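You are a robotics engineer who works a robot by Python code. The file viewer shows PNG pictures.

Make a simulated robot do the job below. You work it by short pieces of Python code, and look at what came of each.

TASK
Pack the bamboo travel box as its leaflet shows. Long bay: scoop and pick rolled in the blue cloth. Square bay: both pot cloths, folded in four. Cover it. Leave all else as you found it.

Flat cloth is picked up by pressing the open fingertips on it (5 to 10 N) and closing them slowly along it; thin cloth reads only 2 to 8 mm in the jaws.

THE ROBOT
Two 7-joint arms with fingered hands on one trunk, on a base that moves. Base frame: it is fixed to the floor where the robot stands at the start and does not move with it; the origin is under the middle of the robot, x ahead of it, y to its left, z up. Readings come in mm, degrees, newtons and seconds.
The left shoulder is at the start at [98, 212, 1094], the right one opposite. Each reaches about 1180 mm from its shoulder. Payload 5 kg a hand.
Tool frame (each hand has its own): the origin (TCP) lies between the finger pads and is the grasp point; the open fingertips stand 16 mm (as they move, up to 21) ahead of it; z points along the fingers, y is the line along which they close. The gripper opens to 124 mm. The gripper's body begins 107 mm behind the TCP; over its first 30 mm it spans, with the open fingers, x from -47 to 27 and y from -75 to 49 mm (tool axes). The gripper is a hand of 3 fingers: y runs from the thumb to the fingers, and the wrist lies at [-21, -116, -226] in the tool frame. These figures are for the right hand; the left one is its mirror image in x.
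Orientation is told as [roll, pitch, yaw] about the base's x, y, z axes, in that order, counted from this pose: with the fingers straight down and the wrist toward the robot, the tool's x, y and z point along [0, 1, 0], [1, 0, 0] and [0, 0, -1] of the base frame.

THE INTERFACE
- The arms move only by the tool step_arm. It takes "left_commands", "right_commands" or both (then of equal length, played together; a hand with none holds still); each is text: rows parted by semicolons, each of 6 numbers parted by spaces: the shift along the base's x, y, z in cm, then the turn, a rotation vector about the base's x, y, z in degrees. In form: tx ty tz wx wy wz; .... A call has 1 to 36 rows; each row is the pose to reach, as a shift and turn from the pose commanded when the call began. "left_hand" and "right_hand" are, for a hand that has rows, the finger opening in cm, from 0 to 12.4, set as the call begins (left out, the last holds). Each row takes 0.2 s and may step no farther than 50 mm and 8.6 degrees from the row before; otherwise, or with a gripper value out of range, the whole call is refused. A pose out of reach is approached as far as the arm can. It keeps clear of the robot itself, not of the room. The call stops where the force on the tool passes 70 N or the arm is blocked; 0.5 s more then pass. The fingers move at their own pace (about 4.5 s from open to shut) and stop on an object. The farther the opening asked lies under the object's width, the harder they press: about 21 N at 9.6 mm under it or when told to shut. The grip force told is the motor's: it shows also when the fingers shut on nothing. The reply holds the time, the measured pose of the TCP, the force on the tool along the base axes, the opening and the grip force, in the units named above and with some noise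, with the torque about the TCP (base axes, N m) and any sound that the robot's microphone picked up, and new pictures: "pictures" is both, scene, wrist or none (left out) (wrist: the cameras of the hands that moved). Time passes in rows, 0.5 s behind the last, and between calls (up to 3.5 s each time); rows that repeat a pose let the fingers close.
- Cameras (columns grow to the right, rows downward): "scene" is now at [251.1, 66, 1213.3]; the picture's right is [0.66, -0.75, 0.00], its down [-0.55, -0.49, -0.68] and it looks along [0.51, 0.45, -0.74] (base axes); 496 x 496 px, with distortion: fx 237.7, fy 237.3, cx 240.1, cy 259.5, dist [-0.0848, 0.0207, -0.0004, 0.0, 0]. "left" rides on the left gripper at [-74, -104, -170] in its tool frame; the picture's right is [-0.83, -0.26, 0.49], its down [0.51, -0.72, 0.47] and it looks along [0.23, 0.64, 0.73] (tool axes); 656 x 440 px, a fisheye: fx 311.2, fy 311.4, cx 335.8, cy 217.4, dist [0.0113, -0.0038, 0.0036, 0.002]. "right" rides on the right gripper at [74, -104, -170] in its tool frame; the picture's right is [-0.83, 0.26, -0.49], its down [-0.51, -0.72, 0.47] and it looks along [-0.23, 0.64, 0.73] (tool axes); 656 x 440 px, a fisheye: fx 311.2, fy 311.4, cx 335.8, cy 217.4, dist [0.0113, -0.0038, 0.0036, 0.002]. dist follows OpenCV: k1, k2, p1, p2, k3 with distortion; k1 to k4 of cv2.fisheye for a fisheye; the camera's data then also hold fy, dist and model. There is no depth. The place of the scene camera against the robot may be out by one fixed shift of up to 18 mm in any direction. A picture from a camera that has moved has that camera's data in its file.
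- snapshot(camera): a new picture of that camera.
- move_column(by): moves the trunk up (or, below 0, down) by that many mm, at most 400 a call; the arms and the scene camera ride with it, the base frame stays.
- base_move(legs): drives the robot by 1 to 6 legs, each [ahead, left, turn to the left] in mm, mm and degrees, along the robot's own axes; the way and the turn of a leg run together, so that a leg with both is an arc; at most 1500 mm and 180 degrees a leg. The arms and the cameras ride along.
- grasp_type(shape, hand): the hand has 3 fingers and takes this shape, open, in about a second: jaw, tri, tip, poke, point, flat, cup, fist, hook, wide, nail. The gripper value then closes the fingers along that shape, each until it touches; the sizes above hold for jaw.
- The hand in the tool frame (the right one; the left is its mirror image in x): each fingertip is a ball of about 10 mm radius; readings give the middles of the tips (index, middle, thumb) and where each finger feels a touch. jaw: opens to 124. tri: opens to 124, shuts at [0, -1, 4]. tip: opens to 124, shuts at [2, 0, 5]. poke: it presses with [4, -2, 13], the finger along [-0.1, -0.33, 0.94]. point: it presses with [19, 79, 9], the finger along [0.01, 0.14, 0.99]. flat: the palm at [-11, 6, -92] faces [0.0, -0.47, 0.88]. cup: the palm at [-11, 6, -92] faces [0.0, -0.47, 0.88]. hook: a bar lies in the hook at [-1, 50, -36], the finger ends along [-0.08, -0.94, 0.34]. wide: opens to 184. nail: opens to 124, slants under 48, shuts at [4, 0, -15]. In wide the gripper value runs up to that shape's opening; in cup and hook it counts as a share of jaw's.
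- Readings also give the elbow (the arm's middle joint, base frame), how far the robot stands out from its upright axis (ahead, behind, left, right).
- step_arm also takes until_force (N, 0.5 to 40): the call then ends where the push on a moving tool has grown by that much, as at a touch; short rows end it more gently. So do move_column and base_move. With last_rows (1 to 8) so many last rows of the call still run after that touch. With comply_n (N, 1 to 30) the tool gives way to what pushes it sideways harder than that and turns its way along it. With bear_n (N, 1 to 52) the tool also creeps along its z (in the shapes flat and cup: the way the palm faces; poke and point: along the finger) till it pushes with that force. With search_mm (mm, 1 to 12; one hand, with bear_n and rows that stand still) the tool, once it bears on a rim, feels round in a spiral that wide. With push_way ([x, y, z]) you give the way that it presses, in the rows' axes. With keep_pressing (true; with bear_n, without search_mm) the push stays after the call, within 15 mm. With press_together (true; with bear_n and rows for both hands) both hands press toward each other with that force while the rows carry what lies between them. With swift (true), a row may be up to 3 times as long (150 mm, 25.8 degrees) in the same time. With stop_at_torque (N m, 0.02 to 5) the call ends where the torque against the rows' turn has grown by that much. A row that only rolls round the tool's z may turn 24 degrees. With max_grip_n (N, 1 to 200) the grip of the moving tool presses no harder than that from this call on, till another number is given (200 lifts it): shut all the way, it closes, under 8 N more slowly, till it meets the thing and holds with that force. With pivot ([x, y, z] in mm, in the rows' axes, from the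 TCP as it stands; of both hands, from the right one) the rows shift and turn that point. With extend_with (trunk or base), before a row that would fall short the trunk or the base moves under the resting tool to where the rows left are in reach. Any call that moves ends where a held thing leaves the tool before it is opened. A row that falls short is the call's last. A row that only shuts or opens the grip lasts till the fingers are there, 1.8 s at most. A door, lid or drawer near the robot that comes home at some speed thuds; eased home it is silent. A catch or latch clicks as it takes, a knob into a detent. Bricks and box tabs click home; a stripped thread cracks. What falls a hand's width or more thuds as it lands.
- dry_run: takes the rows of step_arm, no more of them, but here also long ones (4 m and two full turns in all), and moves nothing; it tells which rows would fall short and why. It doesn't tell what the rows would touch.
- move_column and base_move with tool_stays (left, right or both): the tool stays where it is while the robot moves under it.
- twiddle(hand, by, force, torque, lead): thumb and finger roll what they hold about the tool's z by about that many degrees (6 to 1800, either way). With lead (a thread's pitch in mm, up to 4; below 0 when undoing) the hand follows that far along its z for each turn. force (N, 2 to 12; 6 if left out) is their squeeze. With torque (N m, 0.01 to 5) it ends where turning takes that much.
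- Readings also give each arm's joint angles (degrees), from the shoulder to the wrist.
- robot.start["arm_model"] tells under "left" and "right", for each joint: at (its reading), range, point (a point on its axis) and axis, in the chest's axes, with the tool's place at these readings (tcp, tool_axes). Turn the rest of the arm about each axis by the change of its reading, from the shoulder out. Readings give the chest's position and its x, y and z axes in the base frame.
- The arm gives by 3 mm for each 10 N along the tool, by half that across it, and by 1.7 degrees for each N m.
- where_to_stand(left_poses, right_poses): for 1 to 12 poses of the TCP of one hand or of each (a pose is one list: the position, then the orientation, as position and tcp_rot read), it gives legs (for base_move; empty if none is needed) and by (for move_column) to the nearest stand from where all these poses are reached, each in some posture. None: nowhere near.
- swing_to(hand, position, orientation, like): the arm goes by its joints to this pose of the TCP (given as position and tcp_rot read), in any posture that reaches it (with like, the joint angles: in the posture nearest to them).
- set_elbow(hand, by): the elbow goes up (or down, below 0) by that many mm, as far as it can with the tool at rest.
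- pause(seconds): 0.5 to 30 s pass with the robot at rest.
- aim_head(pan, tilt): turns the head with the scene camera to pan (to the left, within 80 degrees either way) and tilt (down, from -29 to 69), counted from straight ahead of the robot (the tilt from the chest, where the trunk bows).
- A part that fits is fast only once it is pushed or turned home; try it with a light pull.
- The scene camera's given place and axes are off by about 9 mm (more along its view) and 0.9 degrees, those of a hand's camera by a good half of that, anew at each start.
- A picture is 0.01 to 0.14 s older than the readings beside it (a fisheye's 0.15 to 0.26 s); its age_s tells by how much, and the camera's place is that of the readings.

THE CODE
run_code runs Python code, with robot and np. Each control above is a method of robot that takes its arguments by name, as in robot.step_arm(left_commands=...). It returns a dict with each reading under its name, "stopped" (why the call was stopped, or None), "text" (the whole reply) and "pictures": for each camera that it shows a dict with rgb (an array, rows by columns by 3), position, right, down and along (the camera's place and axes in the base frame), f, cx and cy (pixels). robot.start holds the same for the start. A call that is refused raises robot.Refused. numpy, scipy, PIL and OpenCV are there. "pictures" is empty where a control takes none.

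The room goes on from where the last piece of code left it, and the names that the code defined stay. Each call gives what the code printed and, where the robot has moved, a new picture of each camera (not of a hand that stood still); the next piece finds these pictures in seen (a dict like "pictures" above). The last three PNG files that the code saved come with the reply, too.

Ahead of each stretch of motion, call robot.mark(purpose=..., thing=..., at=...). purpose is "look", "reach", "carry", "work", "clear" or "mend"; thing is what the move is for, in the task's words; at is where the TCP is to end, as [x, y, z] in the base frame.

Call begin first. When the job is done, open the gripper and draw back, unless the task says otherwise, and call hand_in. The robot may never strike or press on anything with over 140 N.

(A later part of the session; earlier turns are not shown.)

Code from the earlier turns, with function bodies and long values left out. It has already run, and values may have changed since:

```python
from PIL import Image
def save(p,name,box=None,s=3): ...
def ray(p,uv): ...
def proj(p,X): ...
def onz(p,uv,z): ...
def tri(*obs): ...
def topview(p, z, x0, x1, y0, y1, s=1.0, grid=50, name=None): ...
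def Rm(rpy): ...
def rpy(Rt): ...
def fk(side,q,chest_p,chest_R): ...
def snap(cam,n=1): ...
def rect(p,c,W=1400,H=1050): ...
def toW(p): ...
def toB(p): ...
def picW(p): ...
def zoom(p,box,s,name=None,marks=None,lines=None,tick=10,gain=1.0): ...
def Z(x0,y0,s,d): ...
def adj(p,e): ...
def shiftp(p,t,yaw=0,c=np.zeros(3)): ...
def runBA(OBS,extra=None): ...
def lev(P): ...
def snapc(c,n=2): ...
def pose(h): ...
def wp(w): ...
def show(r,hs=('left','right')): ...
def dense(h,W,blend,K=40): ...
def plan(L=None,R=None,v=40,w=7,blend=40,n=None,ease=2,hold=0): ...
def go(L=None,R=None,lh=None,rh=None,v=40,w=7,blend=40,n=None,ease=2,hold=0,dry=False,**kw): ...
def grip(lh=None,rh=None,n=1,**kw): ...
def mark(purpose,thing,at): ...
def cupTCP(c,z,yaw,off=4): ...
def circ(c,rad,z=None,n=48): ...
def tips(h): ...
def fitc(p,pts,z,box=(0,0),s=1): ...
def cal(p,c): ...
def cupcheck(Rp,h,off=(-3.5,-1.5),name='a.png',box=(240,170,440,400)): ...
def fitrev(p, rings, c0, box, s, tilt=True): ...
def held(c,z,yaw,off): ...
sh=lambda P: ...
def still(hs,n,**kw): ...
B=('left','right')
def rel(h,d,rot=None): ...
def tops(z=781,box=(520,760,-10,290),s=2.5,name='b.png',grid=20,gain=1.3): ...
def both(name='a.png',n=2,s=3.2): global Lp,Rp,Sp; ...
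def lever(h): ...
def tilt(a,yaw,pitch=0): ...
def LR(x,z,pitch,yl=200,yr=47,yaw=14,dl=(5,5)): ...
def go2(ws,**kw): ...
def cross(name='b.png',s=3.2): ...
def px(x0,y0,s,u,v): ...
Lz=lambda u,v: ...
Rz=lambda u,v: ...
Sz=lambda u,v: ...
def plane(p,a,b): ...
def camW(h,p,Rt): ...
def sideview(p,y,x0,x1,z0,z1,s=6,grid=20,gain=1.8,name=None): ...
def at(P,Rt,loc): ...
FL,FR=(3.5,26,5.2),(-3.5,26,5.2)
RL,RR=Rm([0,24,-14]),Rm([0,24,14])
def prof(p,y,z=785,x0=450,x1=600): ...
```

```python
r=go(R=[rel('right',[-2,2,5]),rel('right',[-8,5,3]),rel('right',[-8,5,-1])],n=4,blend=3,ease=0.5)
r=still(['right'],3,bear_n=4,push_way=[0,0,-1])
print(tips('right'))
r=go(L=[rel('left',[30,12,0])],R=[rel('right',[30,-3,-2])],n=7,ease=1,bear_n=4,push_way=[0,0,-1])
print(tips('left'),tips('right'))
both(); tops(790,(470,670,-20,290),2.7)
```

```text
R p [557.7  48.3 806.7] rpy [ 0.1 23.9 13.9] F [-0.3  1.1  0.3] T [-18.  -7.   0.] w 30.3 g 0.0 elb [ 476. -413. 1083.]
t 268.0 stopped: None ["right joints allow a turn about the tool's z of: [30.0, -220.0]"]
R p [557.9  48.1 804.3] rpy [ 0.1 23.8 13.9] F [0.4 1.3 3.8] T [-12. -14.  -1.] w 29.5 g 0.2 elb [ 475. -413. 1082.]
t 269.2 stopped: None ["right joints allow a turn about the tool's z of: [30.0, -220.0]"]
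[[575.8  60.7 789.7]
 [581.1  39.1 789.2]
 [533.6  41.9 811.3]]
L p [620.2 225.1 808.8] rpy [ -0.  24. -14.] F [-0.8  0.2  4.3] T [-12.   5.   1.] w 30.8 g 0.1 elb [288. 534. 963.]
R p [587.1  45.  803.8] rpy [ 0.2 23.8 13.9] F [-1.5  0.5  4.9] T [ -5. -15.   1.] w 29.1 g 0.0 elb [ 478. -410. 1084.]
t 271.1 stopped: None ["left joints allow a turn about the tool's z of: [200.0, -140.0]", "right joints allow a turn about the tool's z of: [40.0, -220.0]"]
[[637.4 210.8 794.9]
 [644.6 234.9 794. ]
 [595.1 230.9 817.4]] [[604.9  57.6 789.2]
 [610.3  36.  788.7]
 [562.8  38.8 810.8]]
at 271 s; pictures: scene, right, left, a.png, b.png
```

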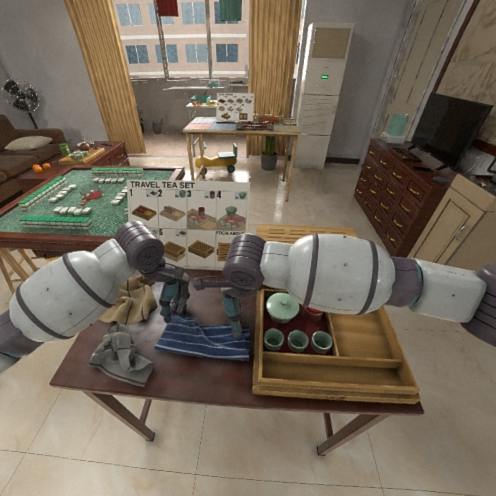

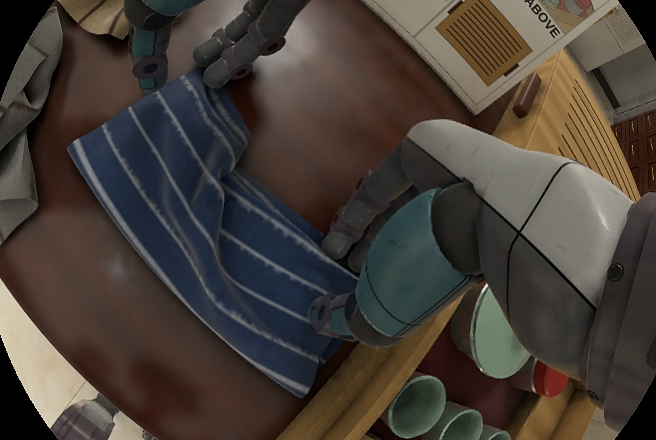

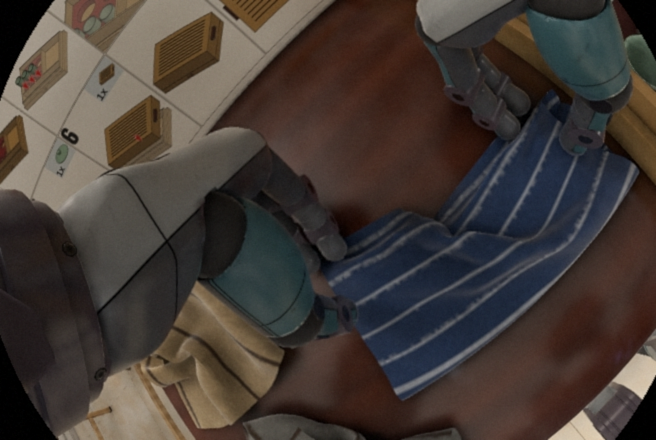

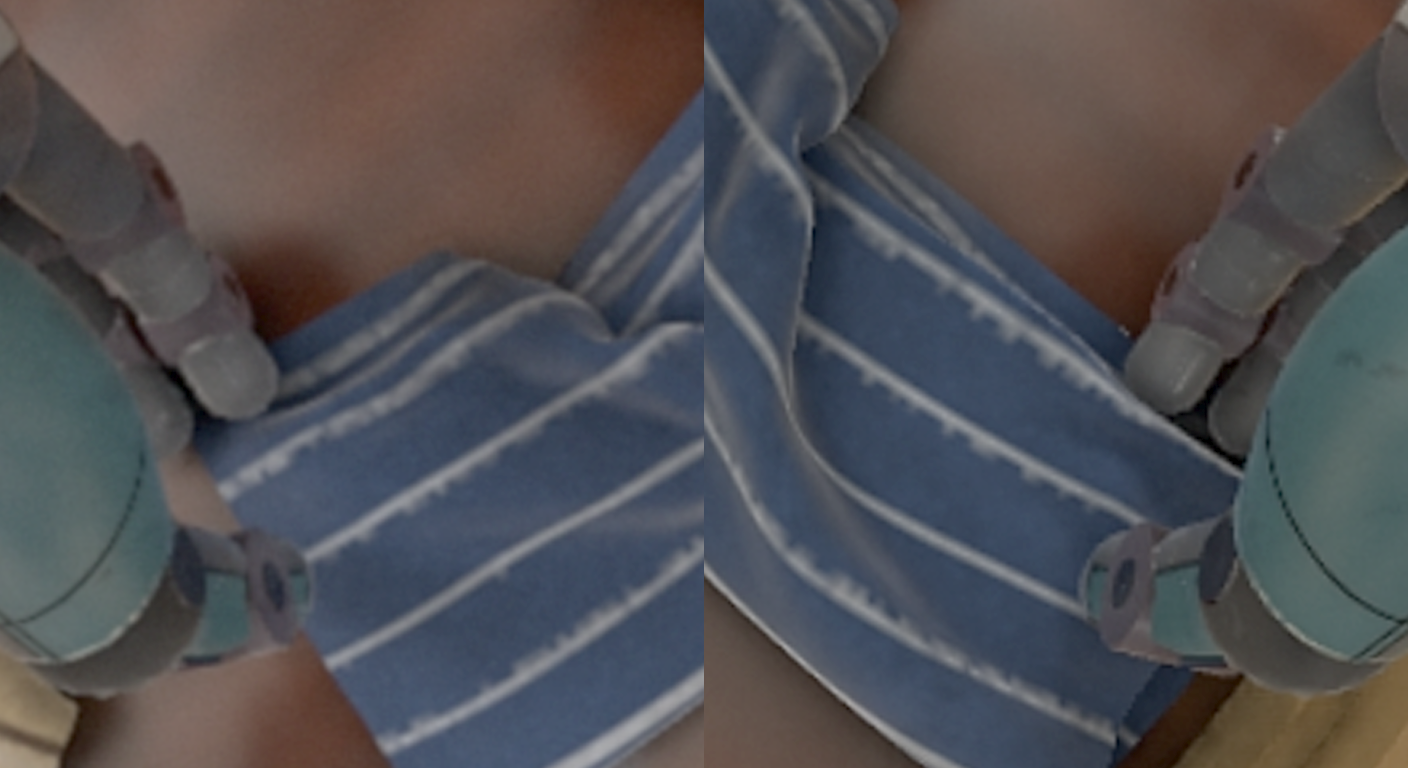

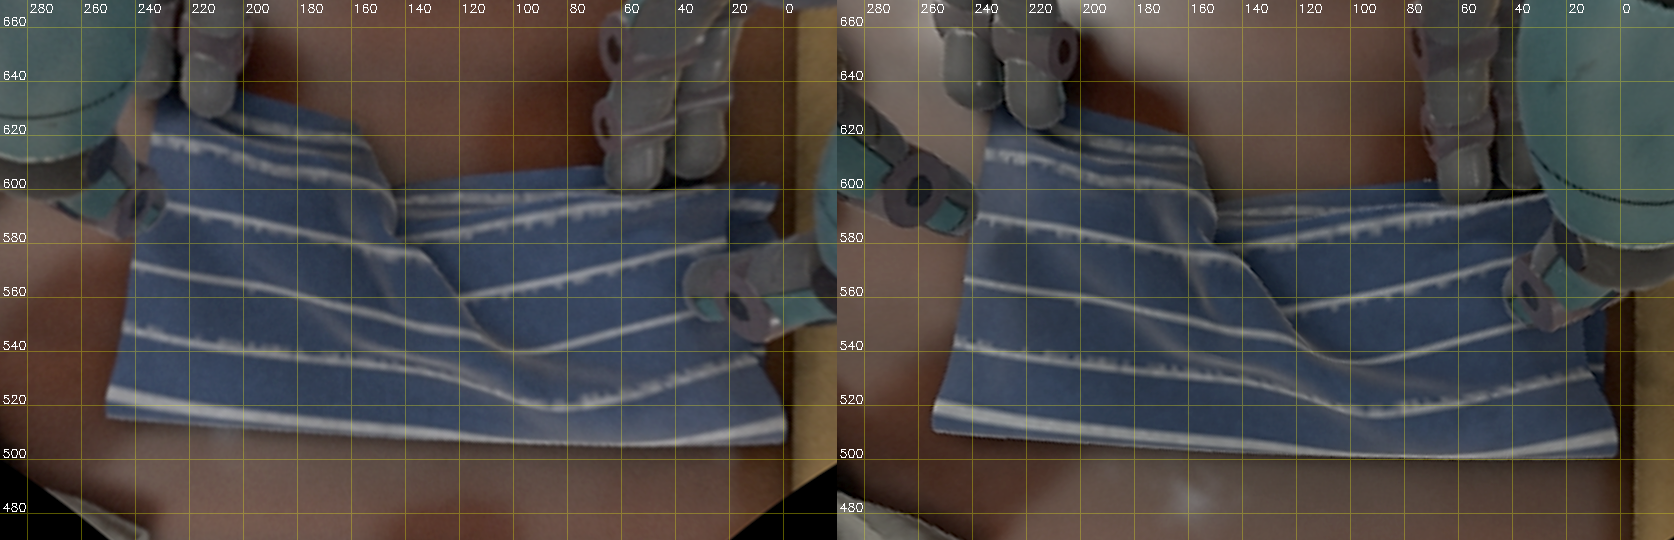

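```python
Lp=snapc('left',10); Sp=snapc('scene',10); Rp=snapc('right',6)
im=topview(Lp,790,490,640,-10,170,8,grid=20); Image.fromarray((255*(im/255.)**(1/1.8)).astype(np.uint8)).save('a.png')
zoom(Sp,(150,305,260,370),13,'b.png',gain=1.7,tick=0)
for y in (60,80,100,120,160,180,200):
    print(y,'S',prof(Sp,y,x0=480,x1=660),'R',prof(Rp,y,x0=480,x1=660))
```

```text
60 S [515.2 539.2 556.  568.2 580.  605.2] R [500.5 520.5 543.8 568.8 592.8 610.8 635.5]
80 S [514.  540.2 574.  602.2] R [500.8 517.5 538.5 563.8 590.2]
100 S [514.  539.8 550.  570.5 599.2] R [501.2 517.8 535.5 560.  586.8 593.5]
120 S [516.5 542.8 567.  596.5] R [502.8 524.  543.5 556.2 583.  593.2]
160 S [520.5 544.5 569.5 594.2] R [506.2 530.8 538.2 551.5 576.8 600.2 614.8]
180 S [522.8 545.8 571.5 594.2 615.2] R [508.2 532.8 555.8 580.5 604.2 616.8]
200 S [524.5 548.2 571.8 598.  617.2] R [510.5 535.  560.  584.8 606.5 620.5]
at 271 s; pictures: a.png, b.png
```

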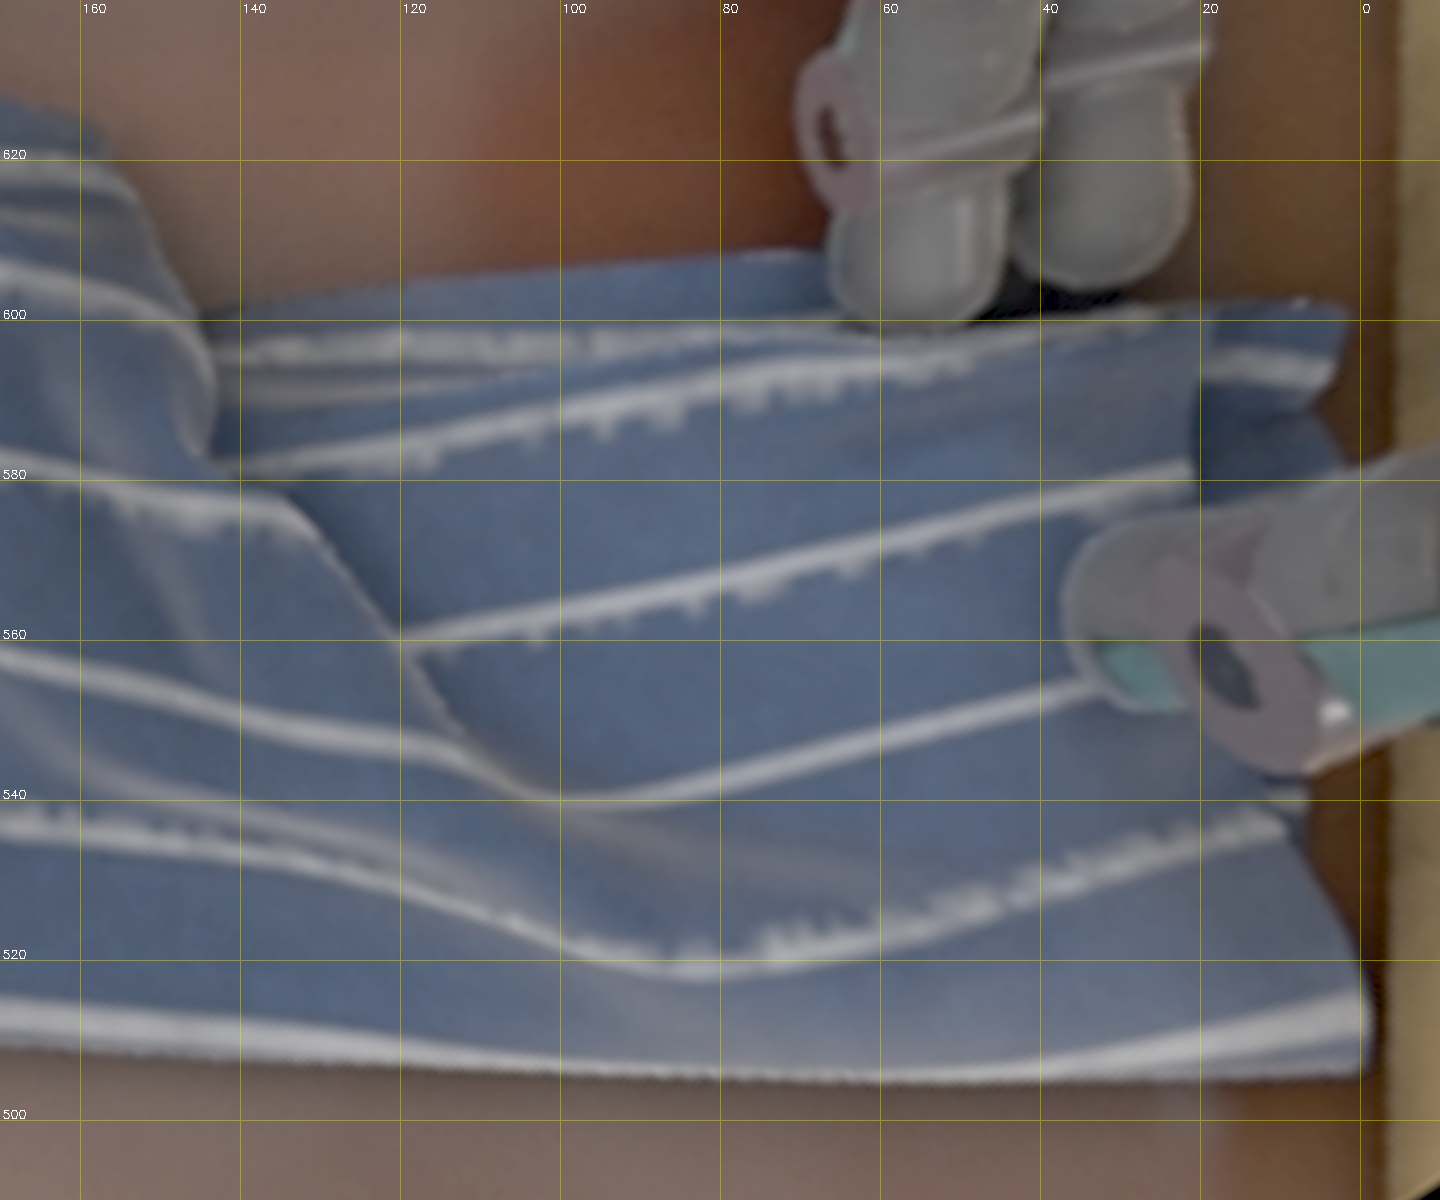

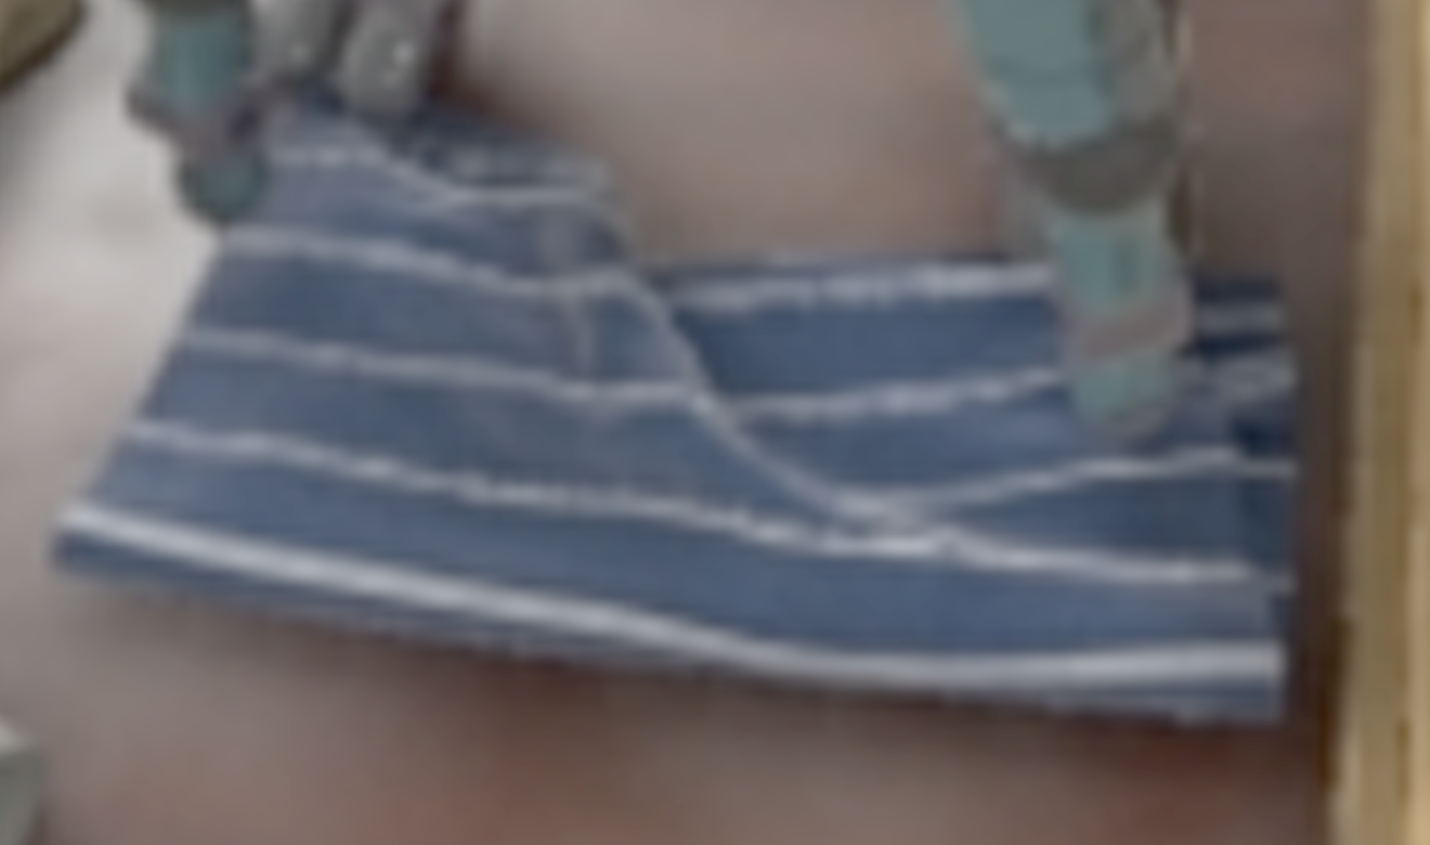

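```python
r=go(R=[rel('right',[4,3,14])],n=3,ease=1)
r=go(L=[rel('left',[42,6,0])],n=7,ease=1,bear_n=4,push_way=[0,0,-1])
print(tips('left'),tips('right'))
both(); tops(790,(480,700,-20,290),2.7)
zoom(Sp,(150,300,260,370),13,'a.png',gain=1.7,tick=0)
```

```text
R p [590.8  47.8 816.4] rpy [ 0.1 23.9 13.9] F [-0.2  0.6  0.2] T [-10.  -5.   1.] w 29.2 g 0.0 elb [ 482. -407. 1089.]
t 272.4 stopped: None ["right joints allow a turn about the tool's z of: [40.0, -220.0]"]
L p [661.9 230.1 810.3] rpy [ -0.1  24.  -14.1] F [-0.9 -0.6  4.7] T [-17.   1.   0.] w 30.4 g 0.1 elb [312. 518. 964.]
t 274.2 stopped: None ["left joints allow a turn about the tool's z of: [190.0, -150.0]"]
[[680.7 215.8 795.8]
 [686.3 239.9 795.5]
 [636.8 235.9 818.9]] [[609.8  61.6 801.6]
 [614.2  38.9 801.1]
 [566.8  41.7 823.3]]
at 274 s; pictures: scene, right, left, b.png, a.png
```

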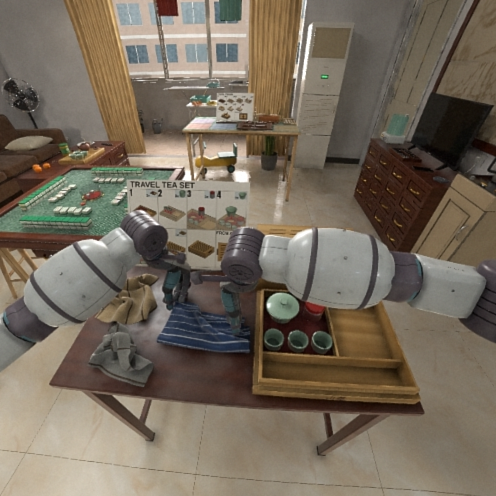

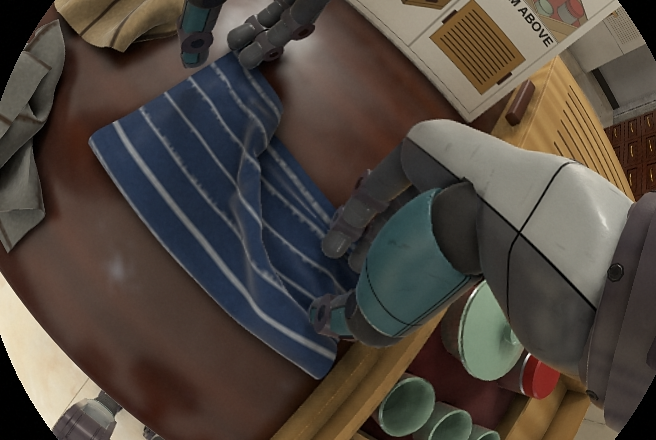

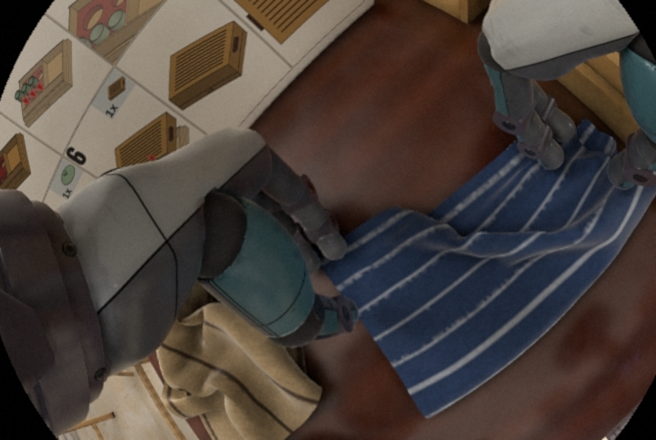

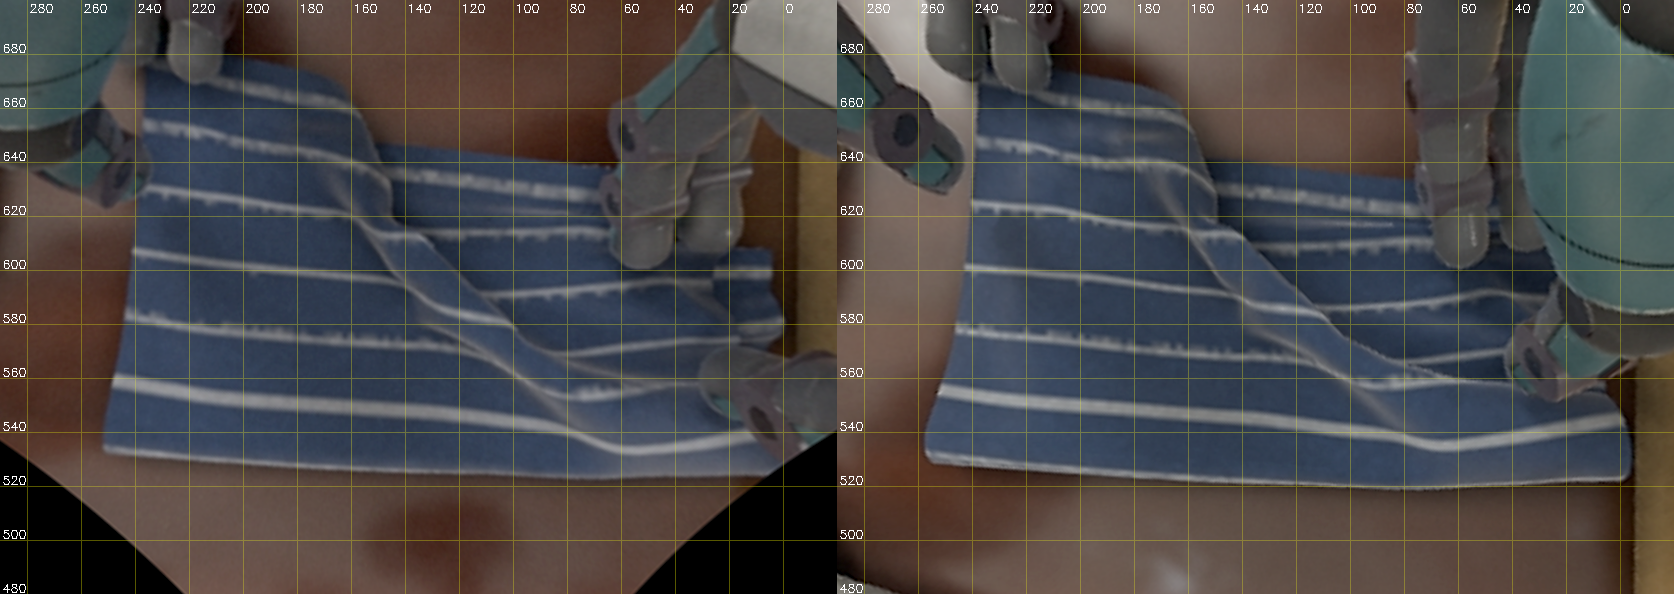

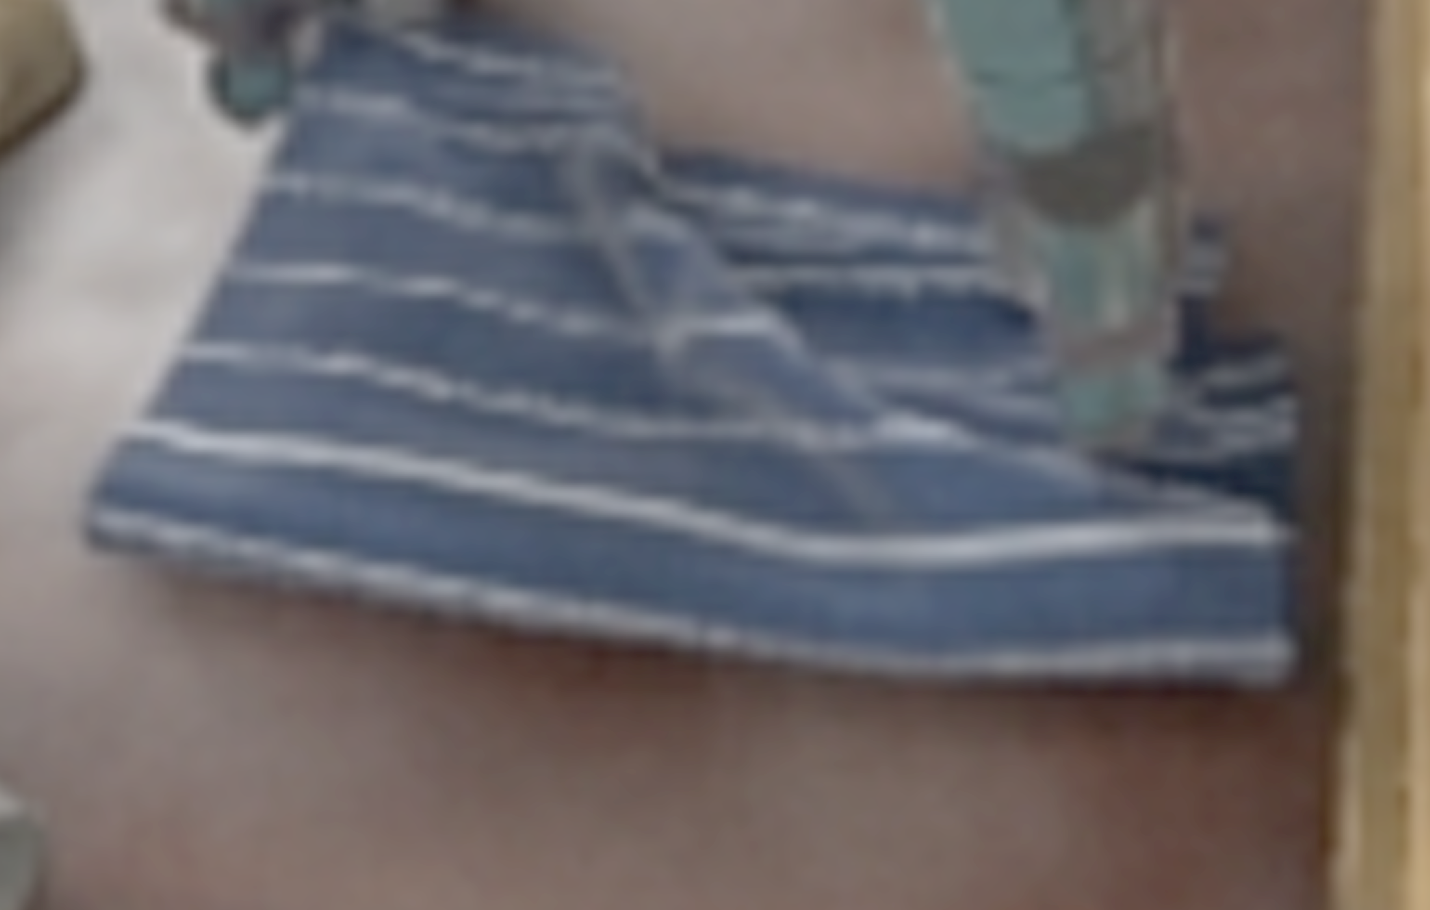

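```python
r=go(R=[at([623,58,803],RR,FR),at([624,58,792],RR,FR)],n=4,blend=6,ease=1)
r=still(['right'],3,bear_n=4,push_way=[0,0,-1])
r=go(L=[rel('left',[8,8,0])],R=[rel('right',[52,-16,0])],n=9,ease=1,bear_n=4,push_way=[0,0,-1])
print(tips('left'),tips('right'))
both(); tops(790,(500,720,-20,290),2.7)
zoom(Sp,(150,295,260,365),13,'a.png',gain=1.7,tick=0)
```

```text
R p [602.6  55.9 807.8] rpy [ 0.  24.  14.4] F [-0.   0.9  2.6] T [-11.  -6.   3.] w 29.2 g 0.1 elb [ 485. -397. 1085.]
t 275.7 stopped: None ["right joints allow a turn about the tool's z of: [40.0, -210.0]"]
R p [602.   56.  806.6] rpy [ 0.  24.  14.4] F [-0.2  1.   0.6] T [-18.  -6.   2.] w 29.5 g 0.0 elb [ 484. -396. 1084.]
t 277.0 stopped: None ["right joints allow a turn about the tool's z of: [40.0, -210.0]"]
L p [670.2 238.2 809.9] rpy [ -0.1  23.8 -14.2] F [-1.  -0.8  4.8] T [-16.  -3.   2.] w 29.5 g 0.1 elb [313. 519. 966.]
R p [653.5  40.8 802.7] rpy [ 0.2 24.  14.5] F [-1.3  0.9  4.4] T [-7. -9.  3.] w 30.1 g 0.0 elb [ 485. -395. 1086.]
t 279.3 stopped: None ["left joints allow a turn about the tool's z of: [190.0, -150.0]", "right joints allow a turn about the tool's z of: [60.0, -200.0]"]
[[686.7 224.1 796.1]
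 [694.5 247.9 795.1]
 [645.  244.  818.5]] [[671.4  54.5 789.7]
 [677.7  31.5 787.7]
 [629.2  34.4 809.8]]
at 279 s; pictures: scene, right, left, b.png, a.png
```

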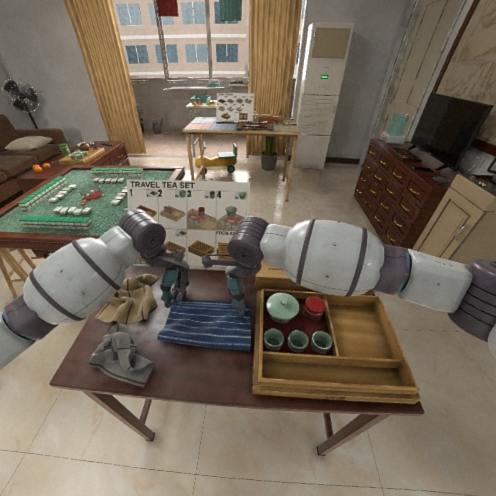

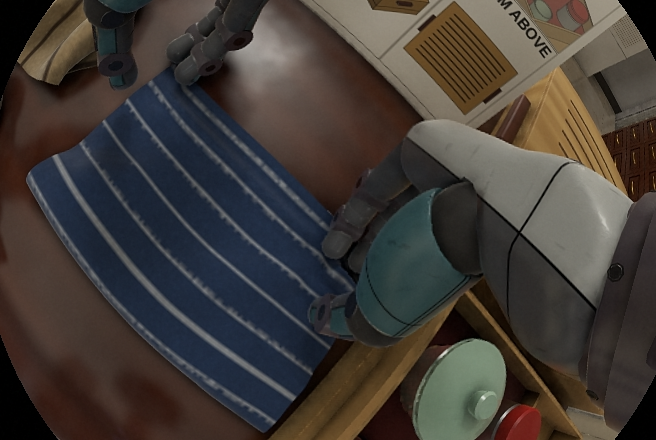

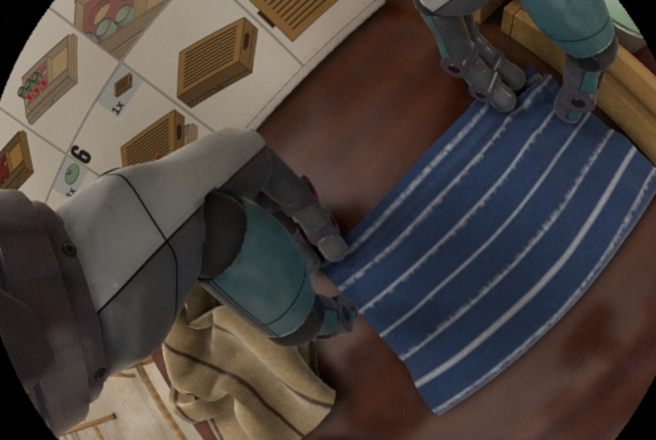

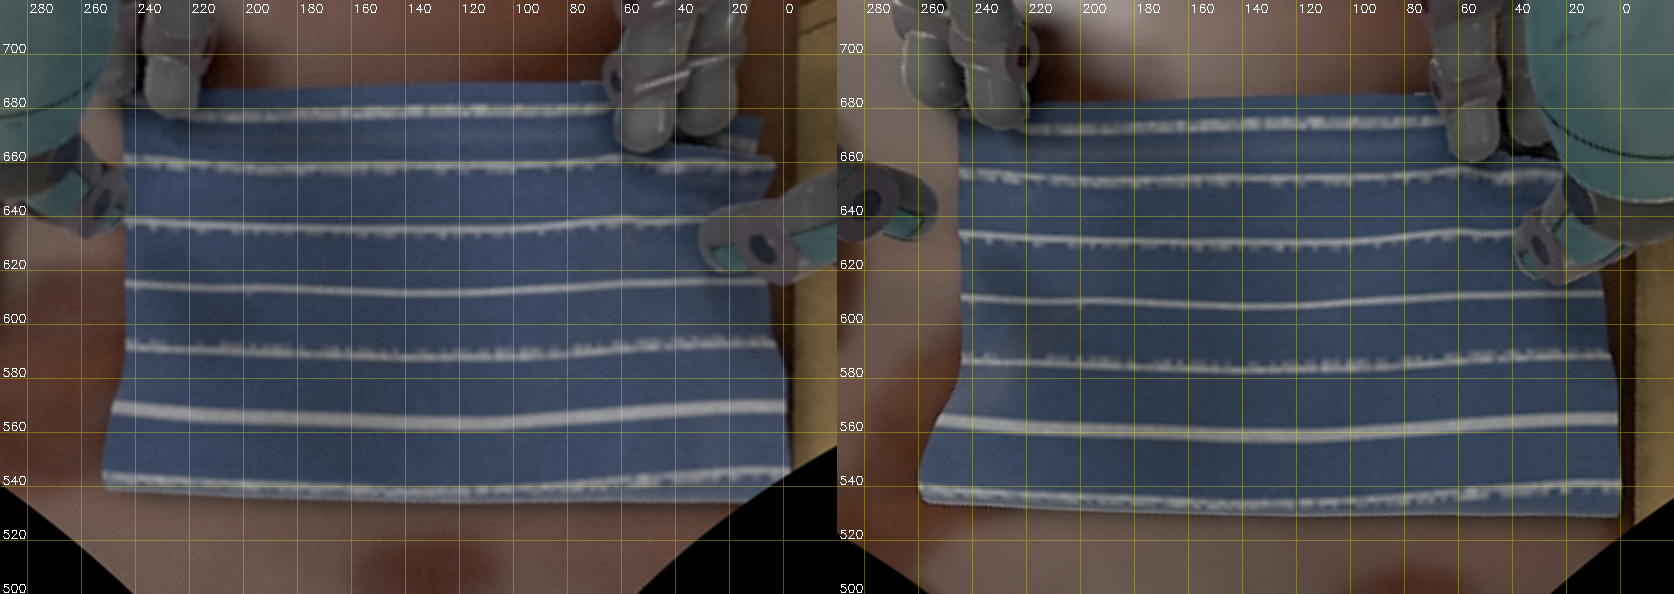

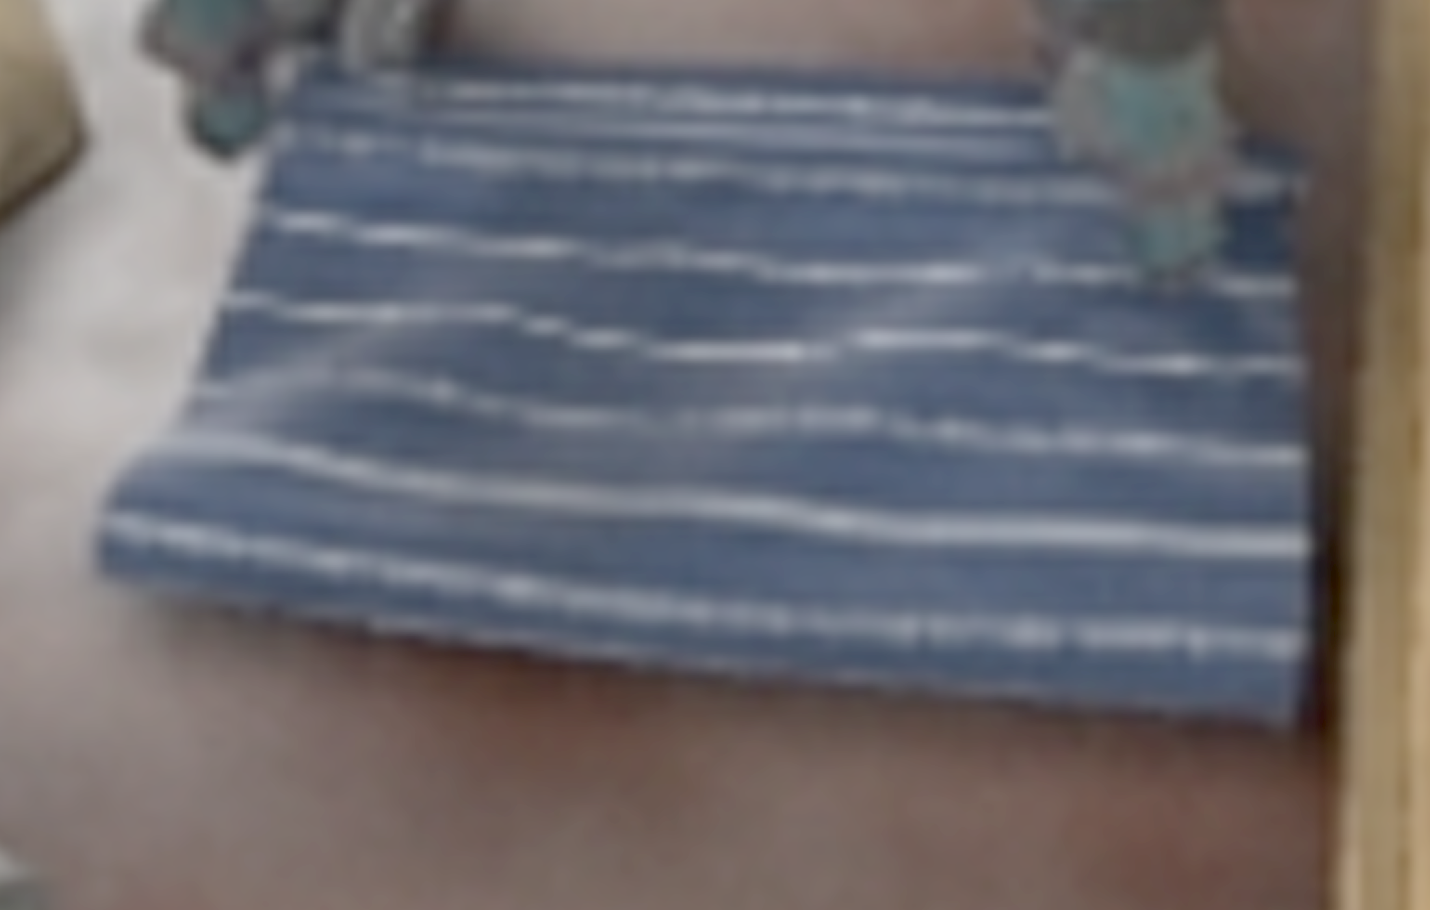

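```python
Sp=snapc('scene',12); Rp=snapc('right',4); Lp=snapc('left',4)
def hprof(ys,x0=520,x1=700,b=4,cam=None):
    cam=cam or Rp
    for y in ys:
        a=prof(Sp,y,x0=x0,x1=x1+15); c=prof(cam,y,x0=x0,x1=x1); out=[]
        for xc in c:
            k=a[(a>xc-4)&(a<xc+21)]
            if len(k)==0: continue
            xs=k[0]; tS=(xs-Sp['position'][0])/(Sp['position'][2]-785); tR=(xc-cam['position'][0])/(cam['position'][2]-785)
            h=(xs-xc-b)/(tS-tR); out.append('%d:%d'%(xc-h*tR,785+h-779.5))
        print(y,out)
hprof((20,40,60,80,100,120,140,160,180,200,220,235))
```

```text
20 ['542:17', '565:14', '588:11', '611:10', '622:24', '653:20']
40 ['541:18', '565:16', '588:14', '610:9']
60 ['540:19', '563:17', '586:14', '610:12', '634:8', '657:6']
80 ['539:20', '562:17', '585:18', '609:16', '632:7', '655:7', '681:-11']
100 ['538:21', '561:20', '585:21', '608:16', '631:7', '654:9', '681:-11']
120 ['537:22', '561:22', '584:19', '607:10', '630:6', '654:9', '680:-9']
140 ['533:12', '561:21', '583:15', '606:8', '630:9', '653:11', '680:-10']
160 ['538:24', '562:21', '584:14', '607:10', '630:7', '654:9', '679:-9']
180 ['535:12', '562:20', '584:16', '608:15', '630:8', '653:10', '679:-9']
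200 ['563:21', '586:19', '608:12', '631:9', '653:10', '677:-7']
220 ['558:-4', '586:19', '608:10', '632:7', '654:10', '672:9']
235 ['559:-4', '609:11', '633:8', '655:9']
at 279 s; pictures: none, as the robot has not moved
```

```python
r=go(L=[rel('left',[22,3,0])],R=[rel('right',[36,3,0])],n=7,ease=1,bear_n=4,push_way=[0,0,-1])
Sp=snapc('scene',12); Rp=snapc('right',4); Lp=snapc('left',4)
tops(790,(520,740,-20,290),2.7)
zoom(Sp,(150,290,260,360),13,'a.png',gain=1.7,tick=0)
hprof((20,40,60,80,100,120,140,160,180,200,220,235),x1=690)
```

```text
L p [692.3 241.6 810. ] rpy [ -0.1  23.9 -14.2] F [-0.9 -0.7  4.5] T [-19.  -4.   0.] w 30.6 g 0.0 elb [327. 510. 968.]
R p [690.3  43.1 804.6] rpy [ 0.1 24.  14.4] F [-1.2  1.   3.9] T [-12. -12.   3.] w 29.4 g 0.0 elb [ 492. -380. 1088.]
t 281.3 stopped: None ["left joints allow a turn about the tool's z of: [180.0, -160.0]", "right joints allow a turn about the tool's z of: [140.0, -140.0]"]
20 ['583:18', '607:16', '630:12', '659:0']
40 ['580:18', '604:16', '627:14', '650:11']
60 ['577:20', '600:17', '623:13', '648:12', '672:9']
80 ['574:22', '597:17', '620:16', '644:15', '668:8']
100 ['571:21', '594:19', '618:16', '641:12', '665:5']
120 ['568:22', '592:18', '615:13', '638:9', '663:5', '687:8']
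140 ['567:22', '590:18', '613:13', '636:9', '660:7', '684:9']
160 ['589:18', '611:13', '635:9', '658:7', '682:9']
180 ['587:18', '610:17', '633:9', '656:7', '679:9']
200 ['552:15', '557:7', '579:-3', '609:17', '631:9', '655:8', '677:9']
220 ['578:-3', '606:12', '630:9', '653:8', '676:10']
235 ['578:-2', '606:11', '629:8', '653:7', '676:10']
at 281 s; pictures: scene, right, left, b.png, a.png
```

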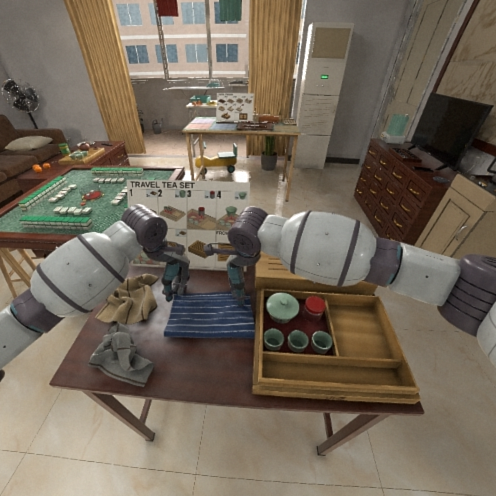

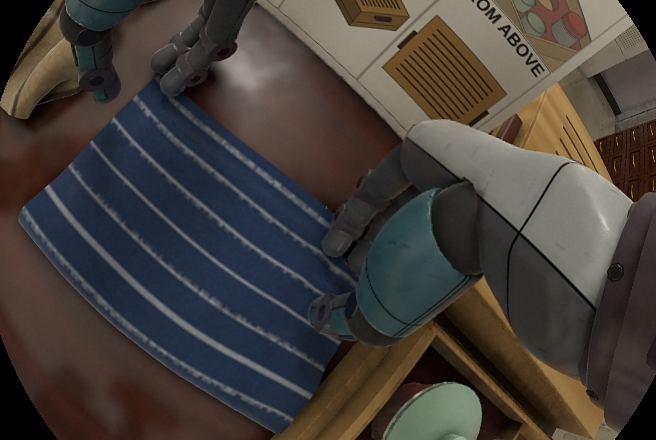

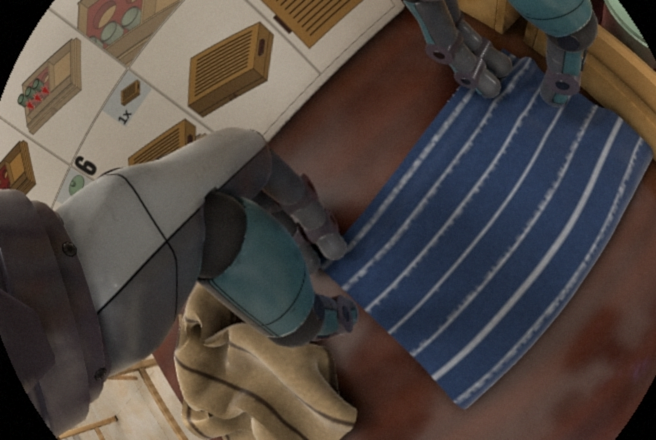

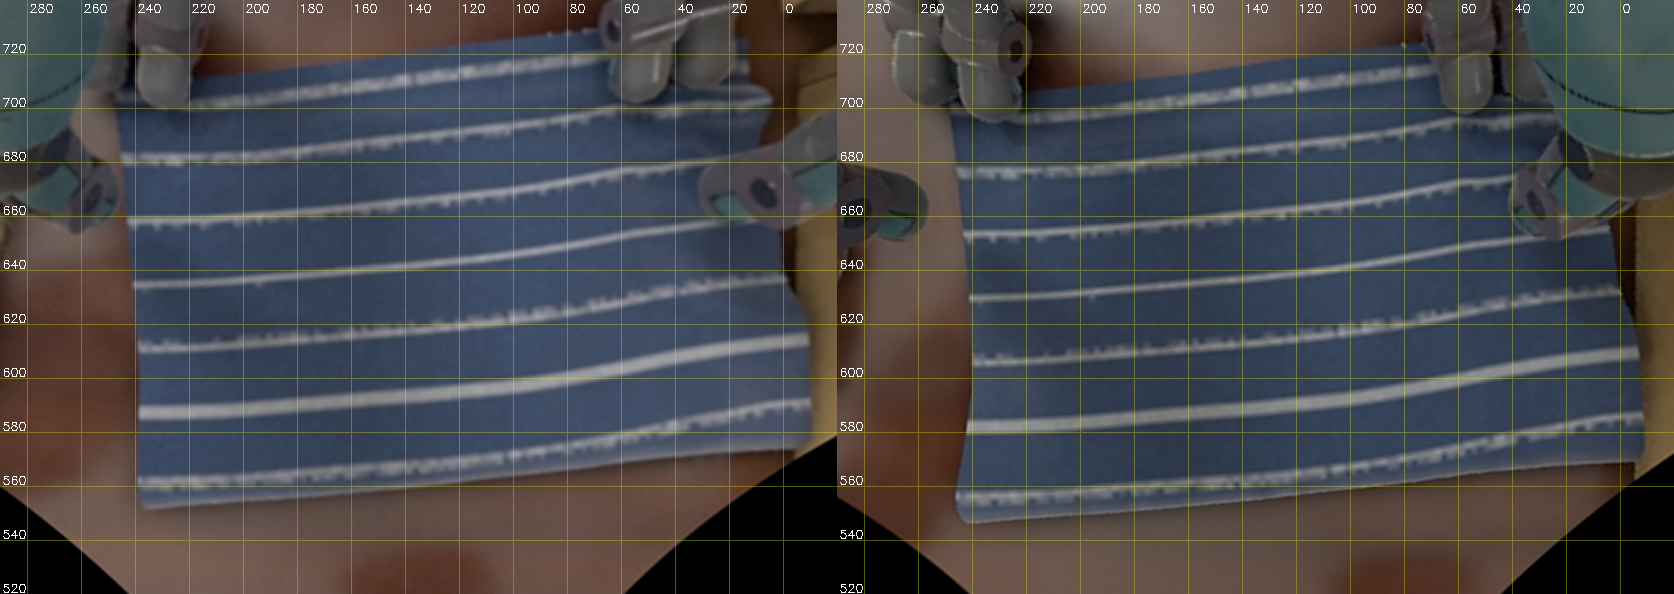

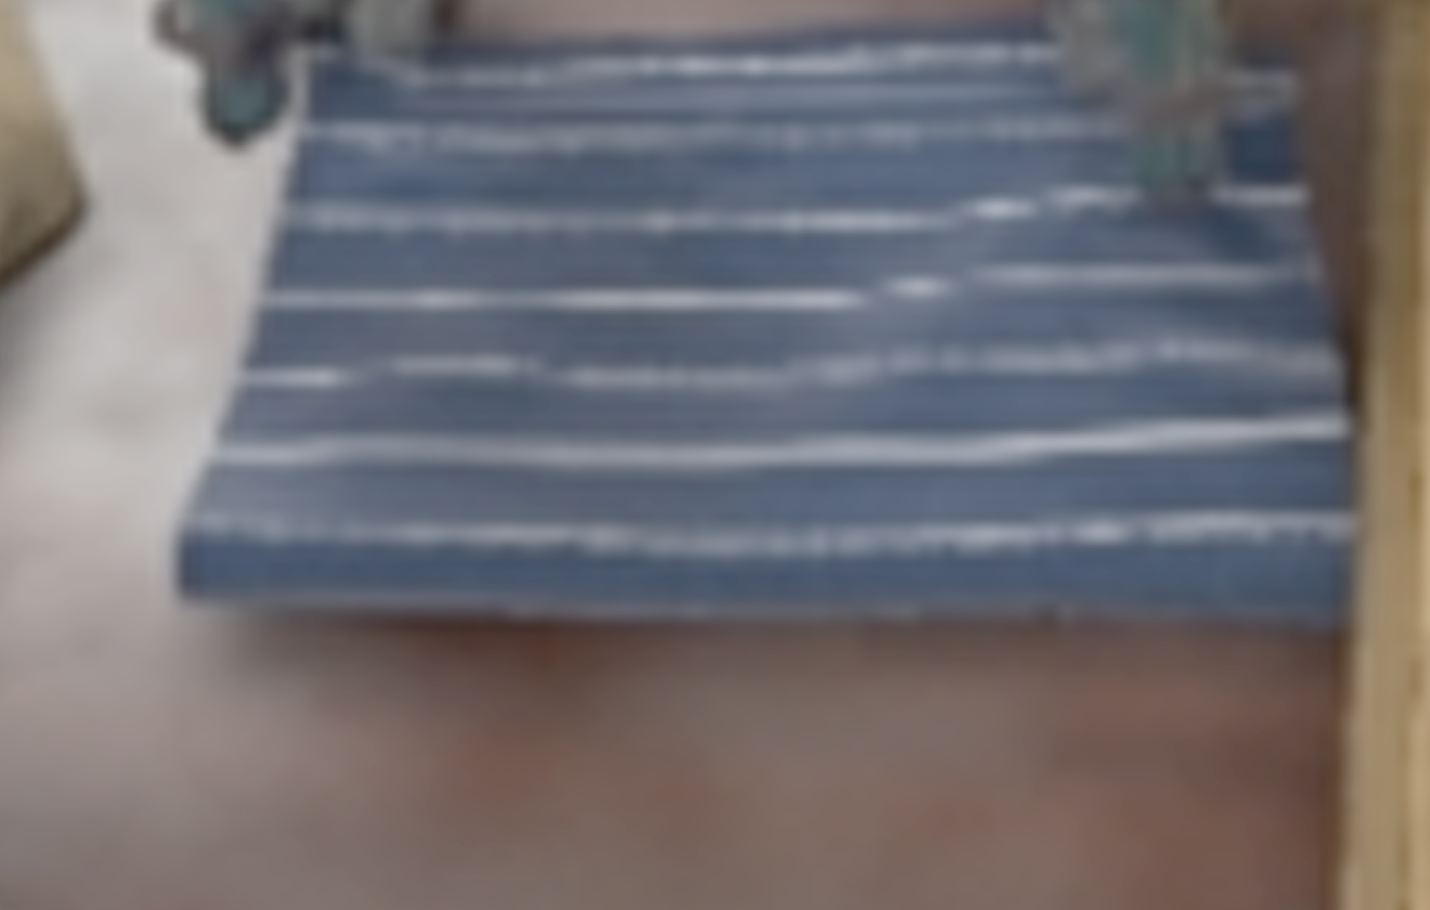

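```python
mark('mend','the blue roll',[678,42,797])
r=go(L=[[680,232,822,0,10,-11],[665,222,803,0,-0.7,-8]],R=[[686,43,817,0,10,11],[678,42,798,0,-0.7,8]],v=10,w=5,ease=1,lh=48,rh=48)
r=still(B,5,bear_n=9)
lever('left');lever('right'); print(tips('left'),tips('right'))
both(); tops(782,(560,760,-20,290),2.7)
```

```text
L p [665.  222.5 801.2] rpy [-0.2 -0.4 -7.8] F [0.4 0.2 0.1] T [-6.  5. -3.] w 49.6 g 0.0 elb [227. 550. 942.]
R p [678.   42.8 796.7] rpy [ 0.  -0.4  7.7] F [0.  0.1 0.3] T [-2.  1.  2.] w 48.0 g 0.1 elb [ 461. -423. 1059.]
t 283.2 stopped: None ["left joints allow a turn about the tool's z of: [220.0, -60.0]", "right joints allow a turn about the tool's z of: [100.0, -230.0]"]
L p [664.7 221.9 800.5] rpy [-0.2 -0.3 -7.8] F [-0.7  0.8  9.3] T [-2. 23. -1.] w 45.9 g 0.9 elb [228. 549. 941.]
R p [677.2  42.8 795. ] rpy [ 0.1 -0.2  7.7] F [ 0.  -0.9  8.3] T [-3. 19.  6.] w 48.9 g 0.1 elb [ 460. -423. 1058.]
t 284.8 stopped: None ['left_touch: [[-13.2, 32.8, 16.5], -, -]', "left joints allow a turn about the tool's z of: [220.0, -60.0]", "right joints allow a turn about the tool's z of: [100.0, -230.0]"]
left Ftool [ 0.6 -0.7 -9.3] load centre y_t -23.0
right Ftool [-0.9 -0.1 -8.3] load centre y_t -23.1
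[[695.9 210.2 795.8]
 [698.8 233.2 795.2]
 [630.5 226.4 798.1]] [[709.9  55.  789.8]
 [713.8  32.8 790. ]
 [642.6  37.5 792. ]]
at 285 s; pictures: scene, right, left, a.png, b.png
```

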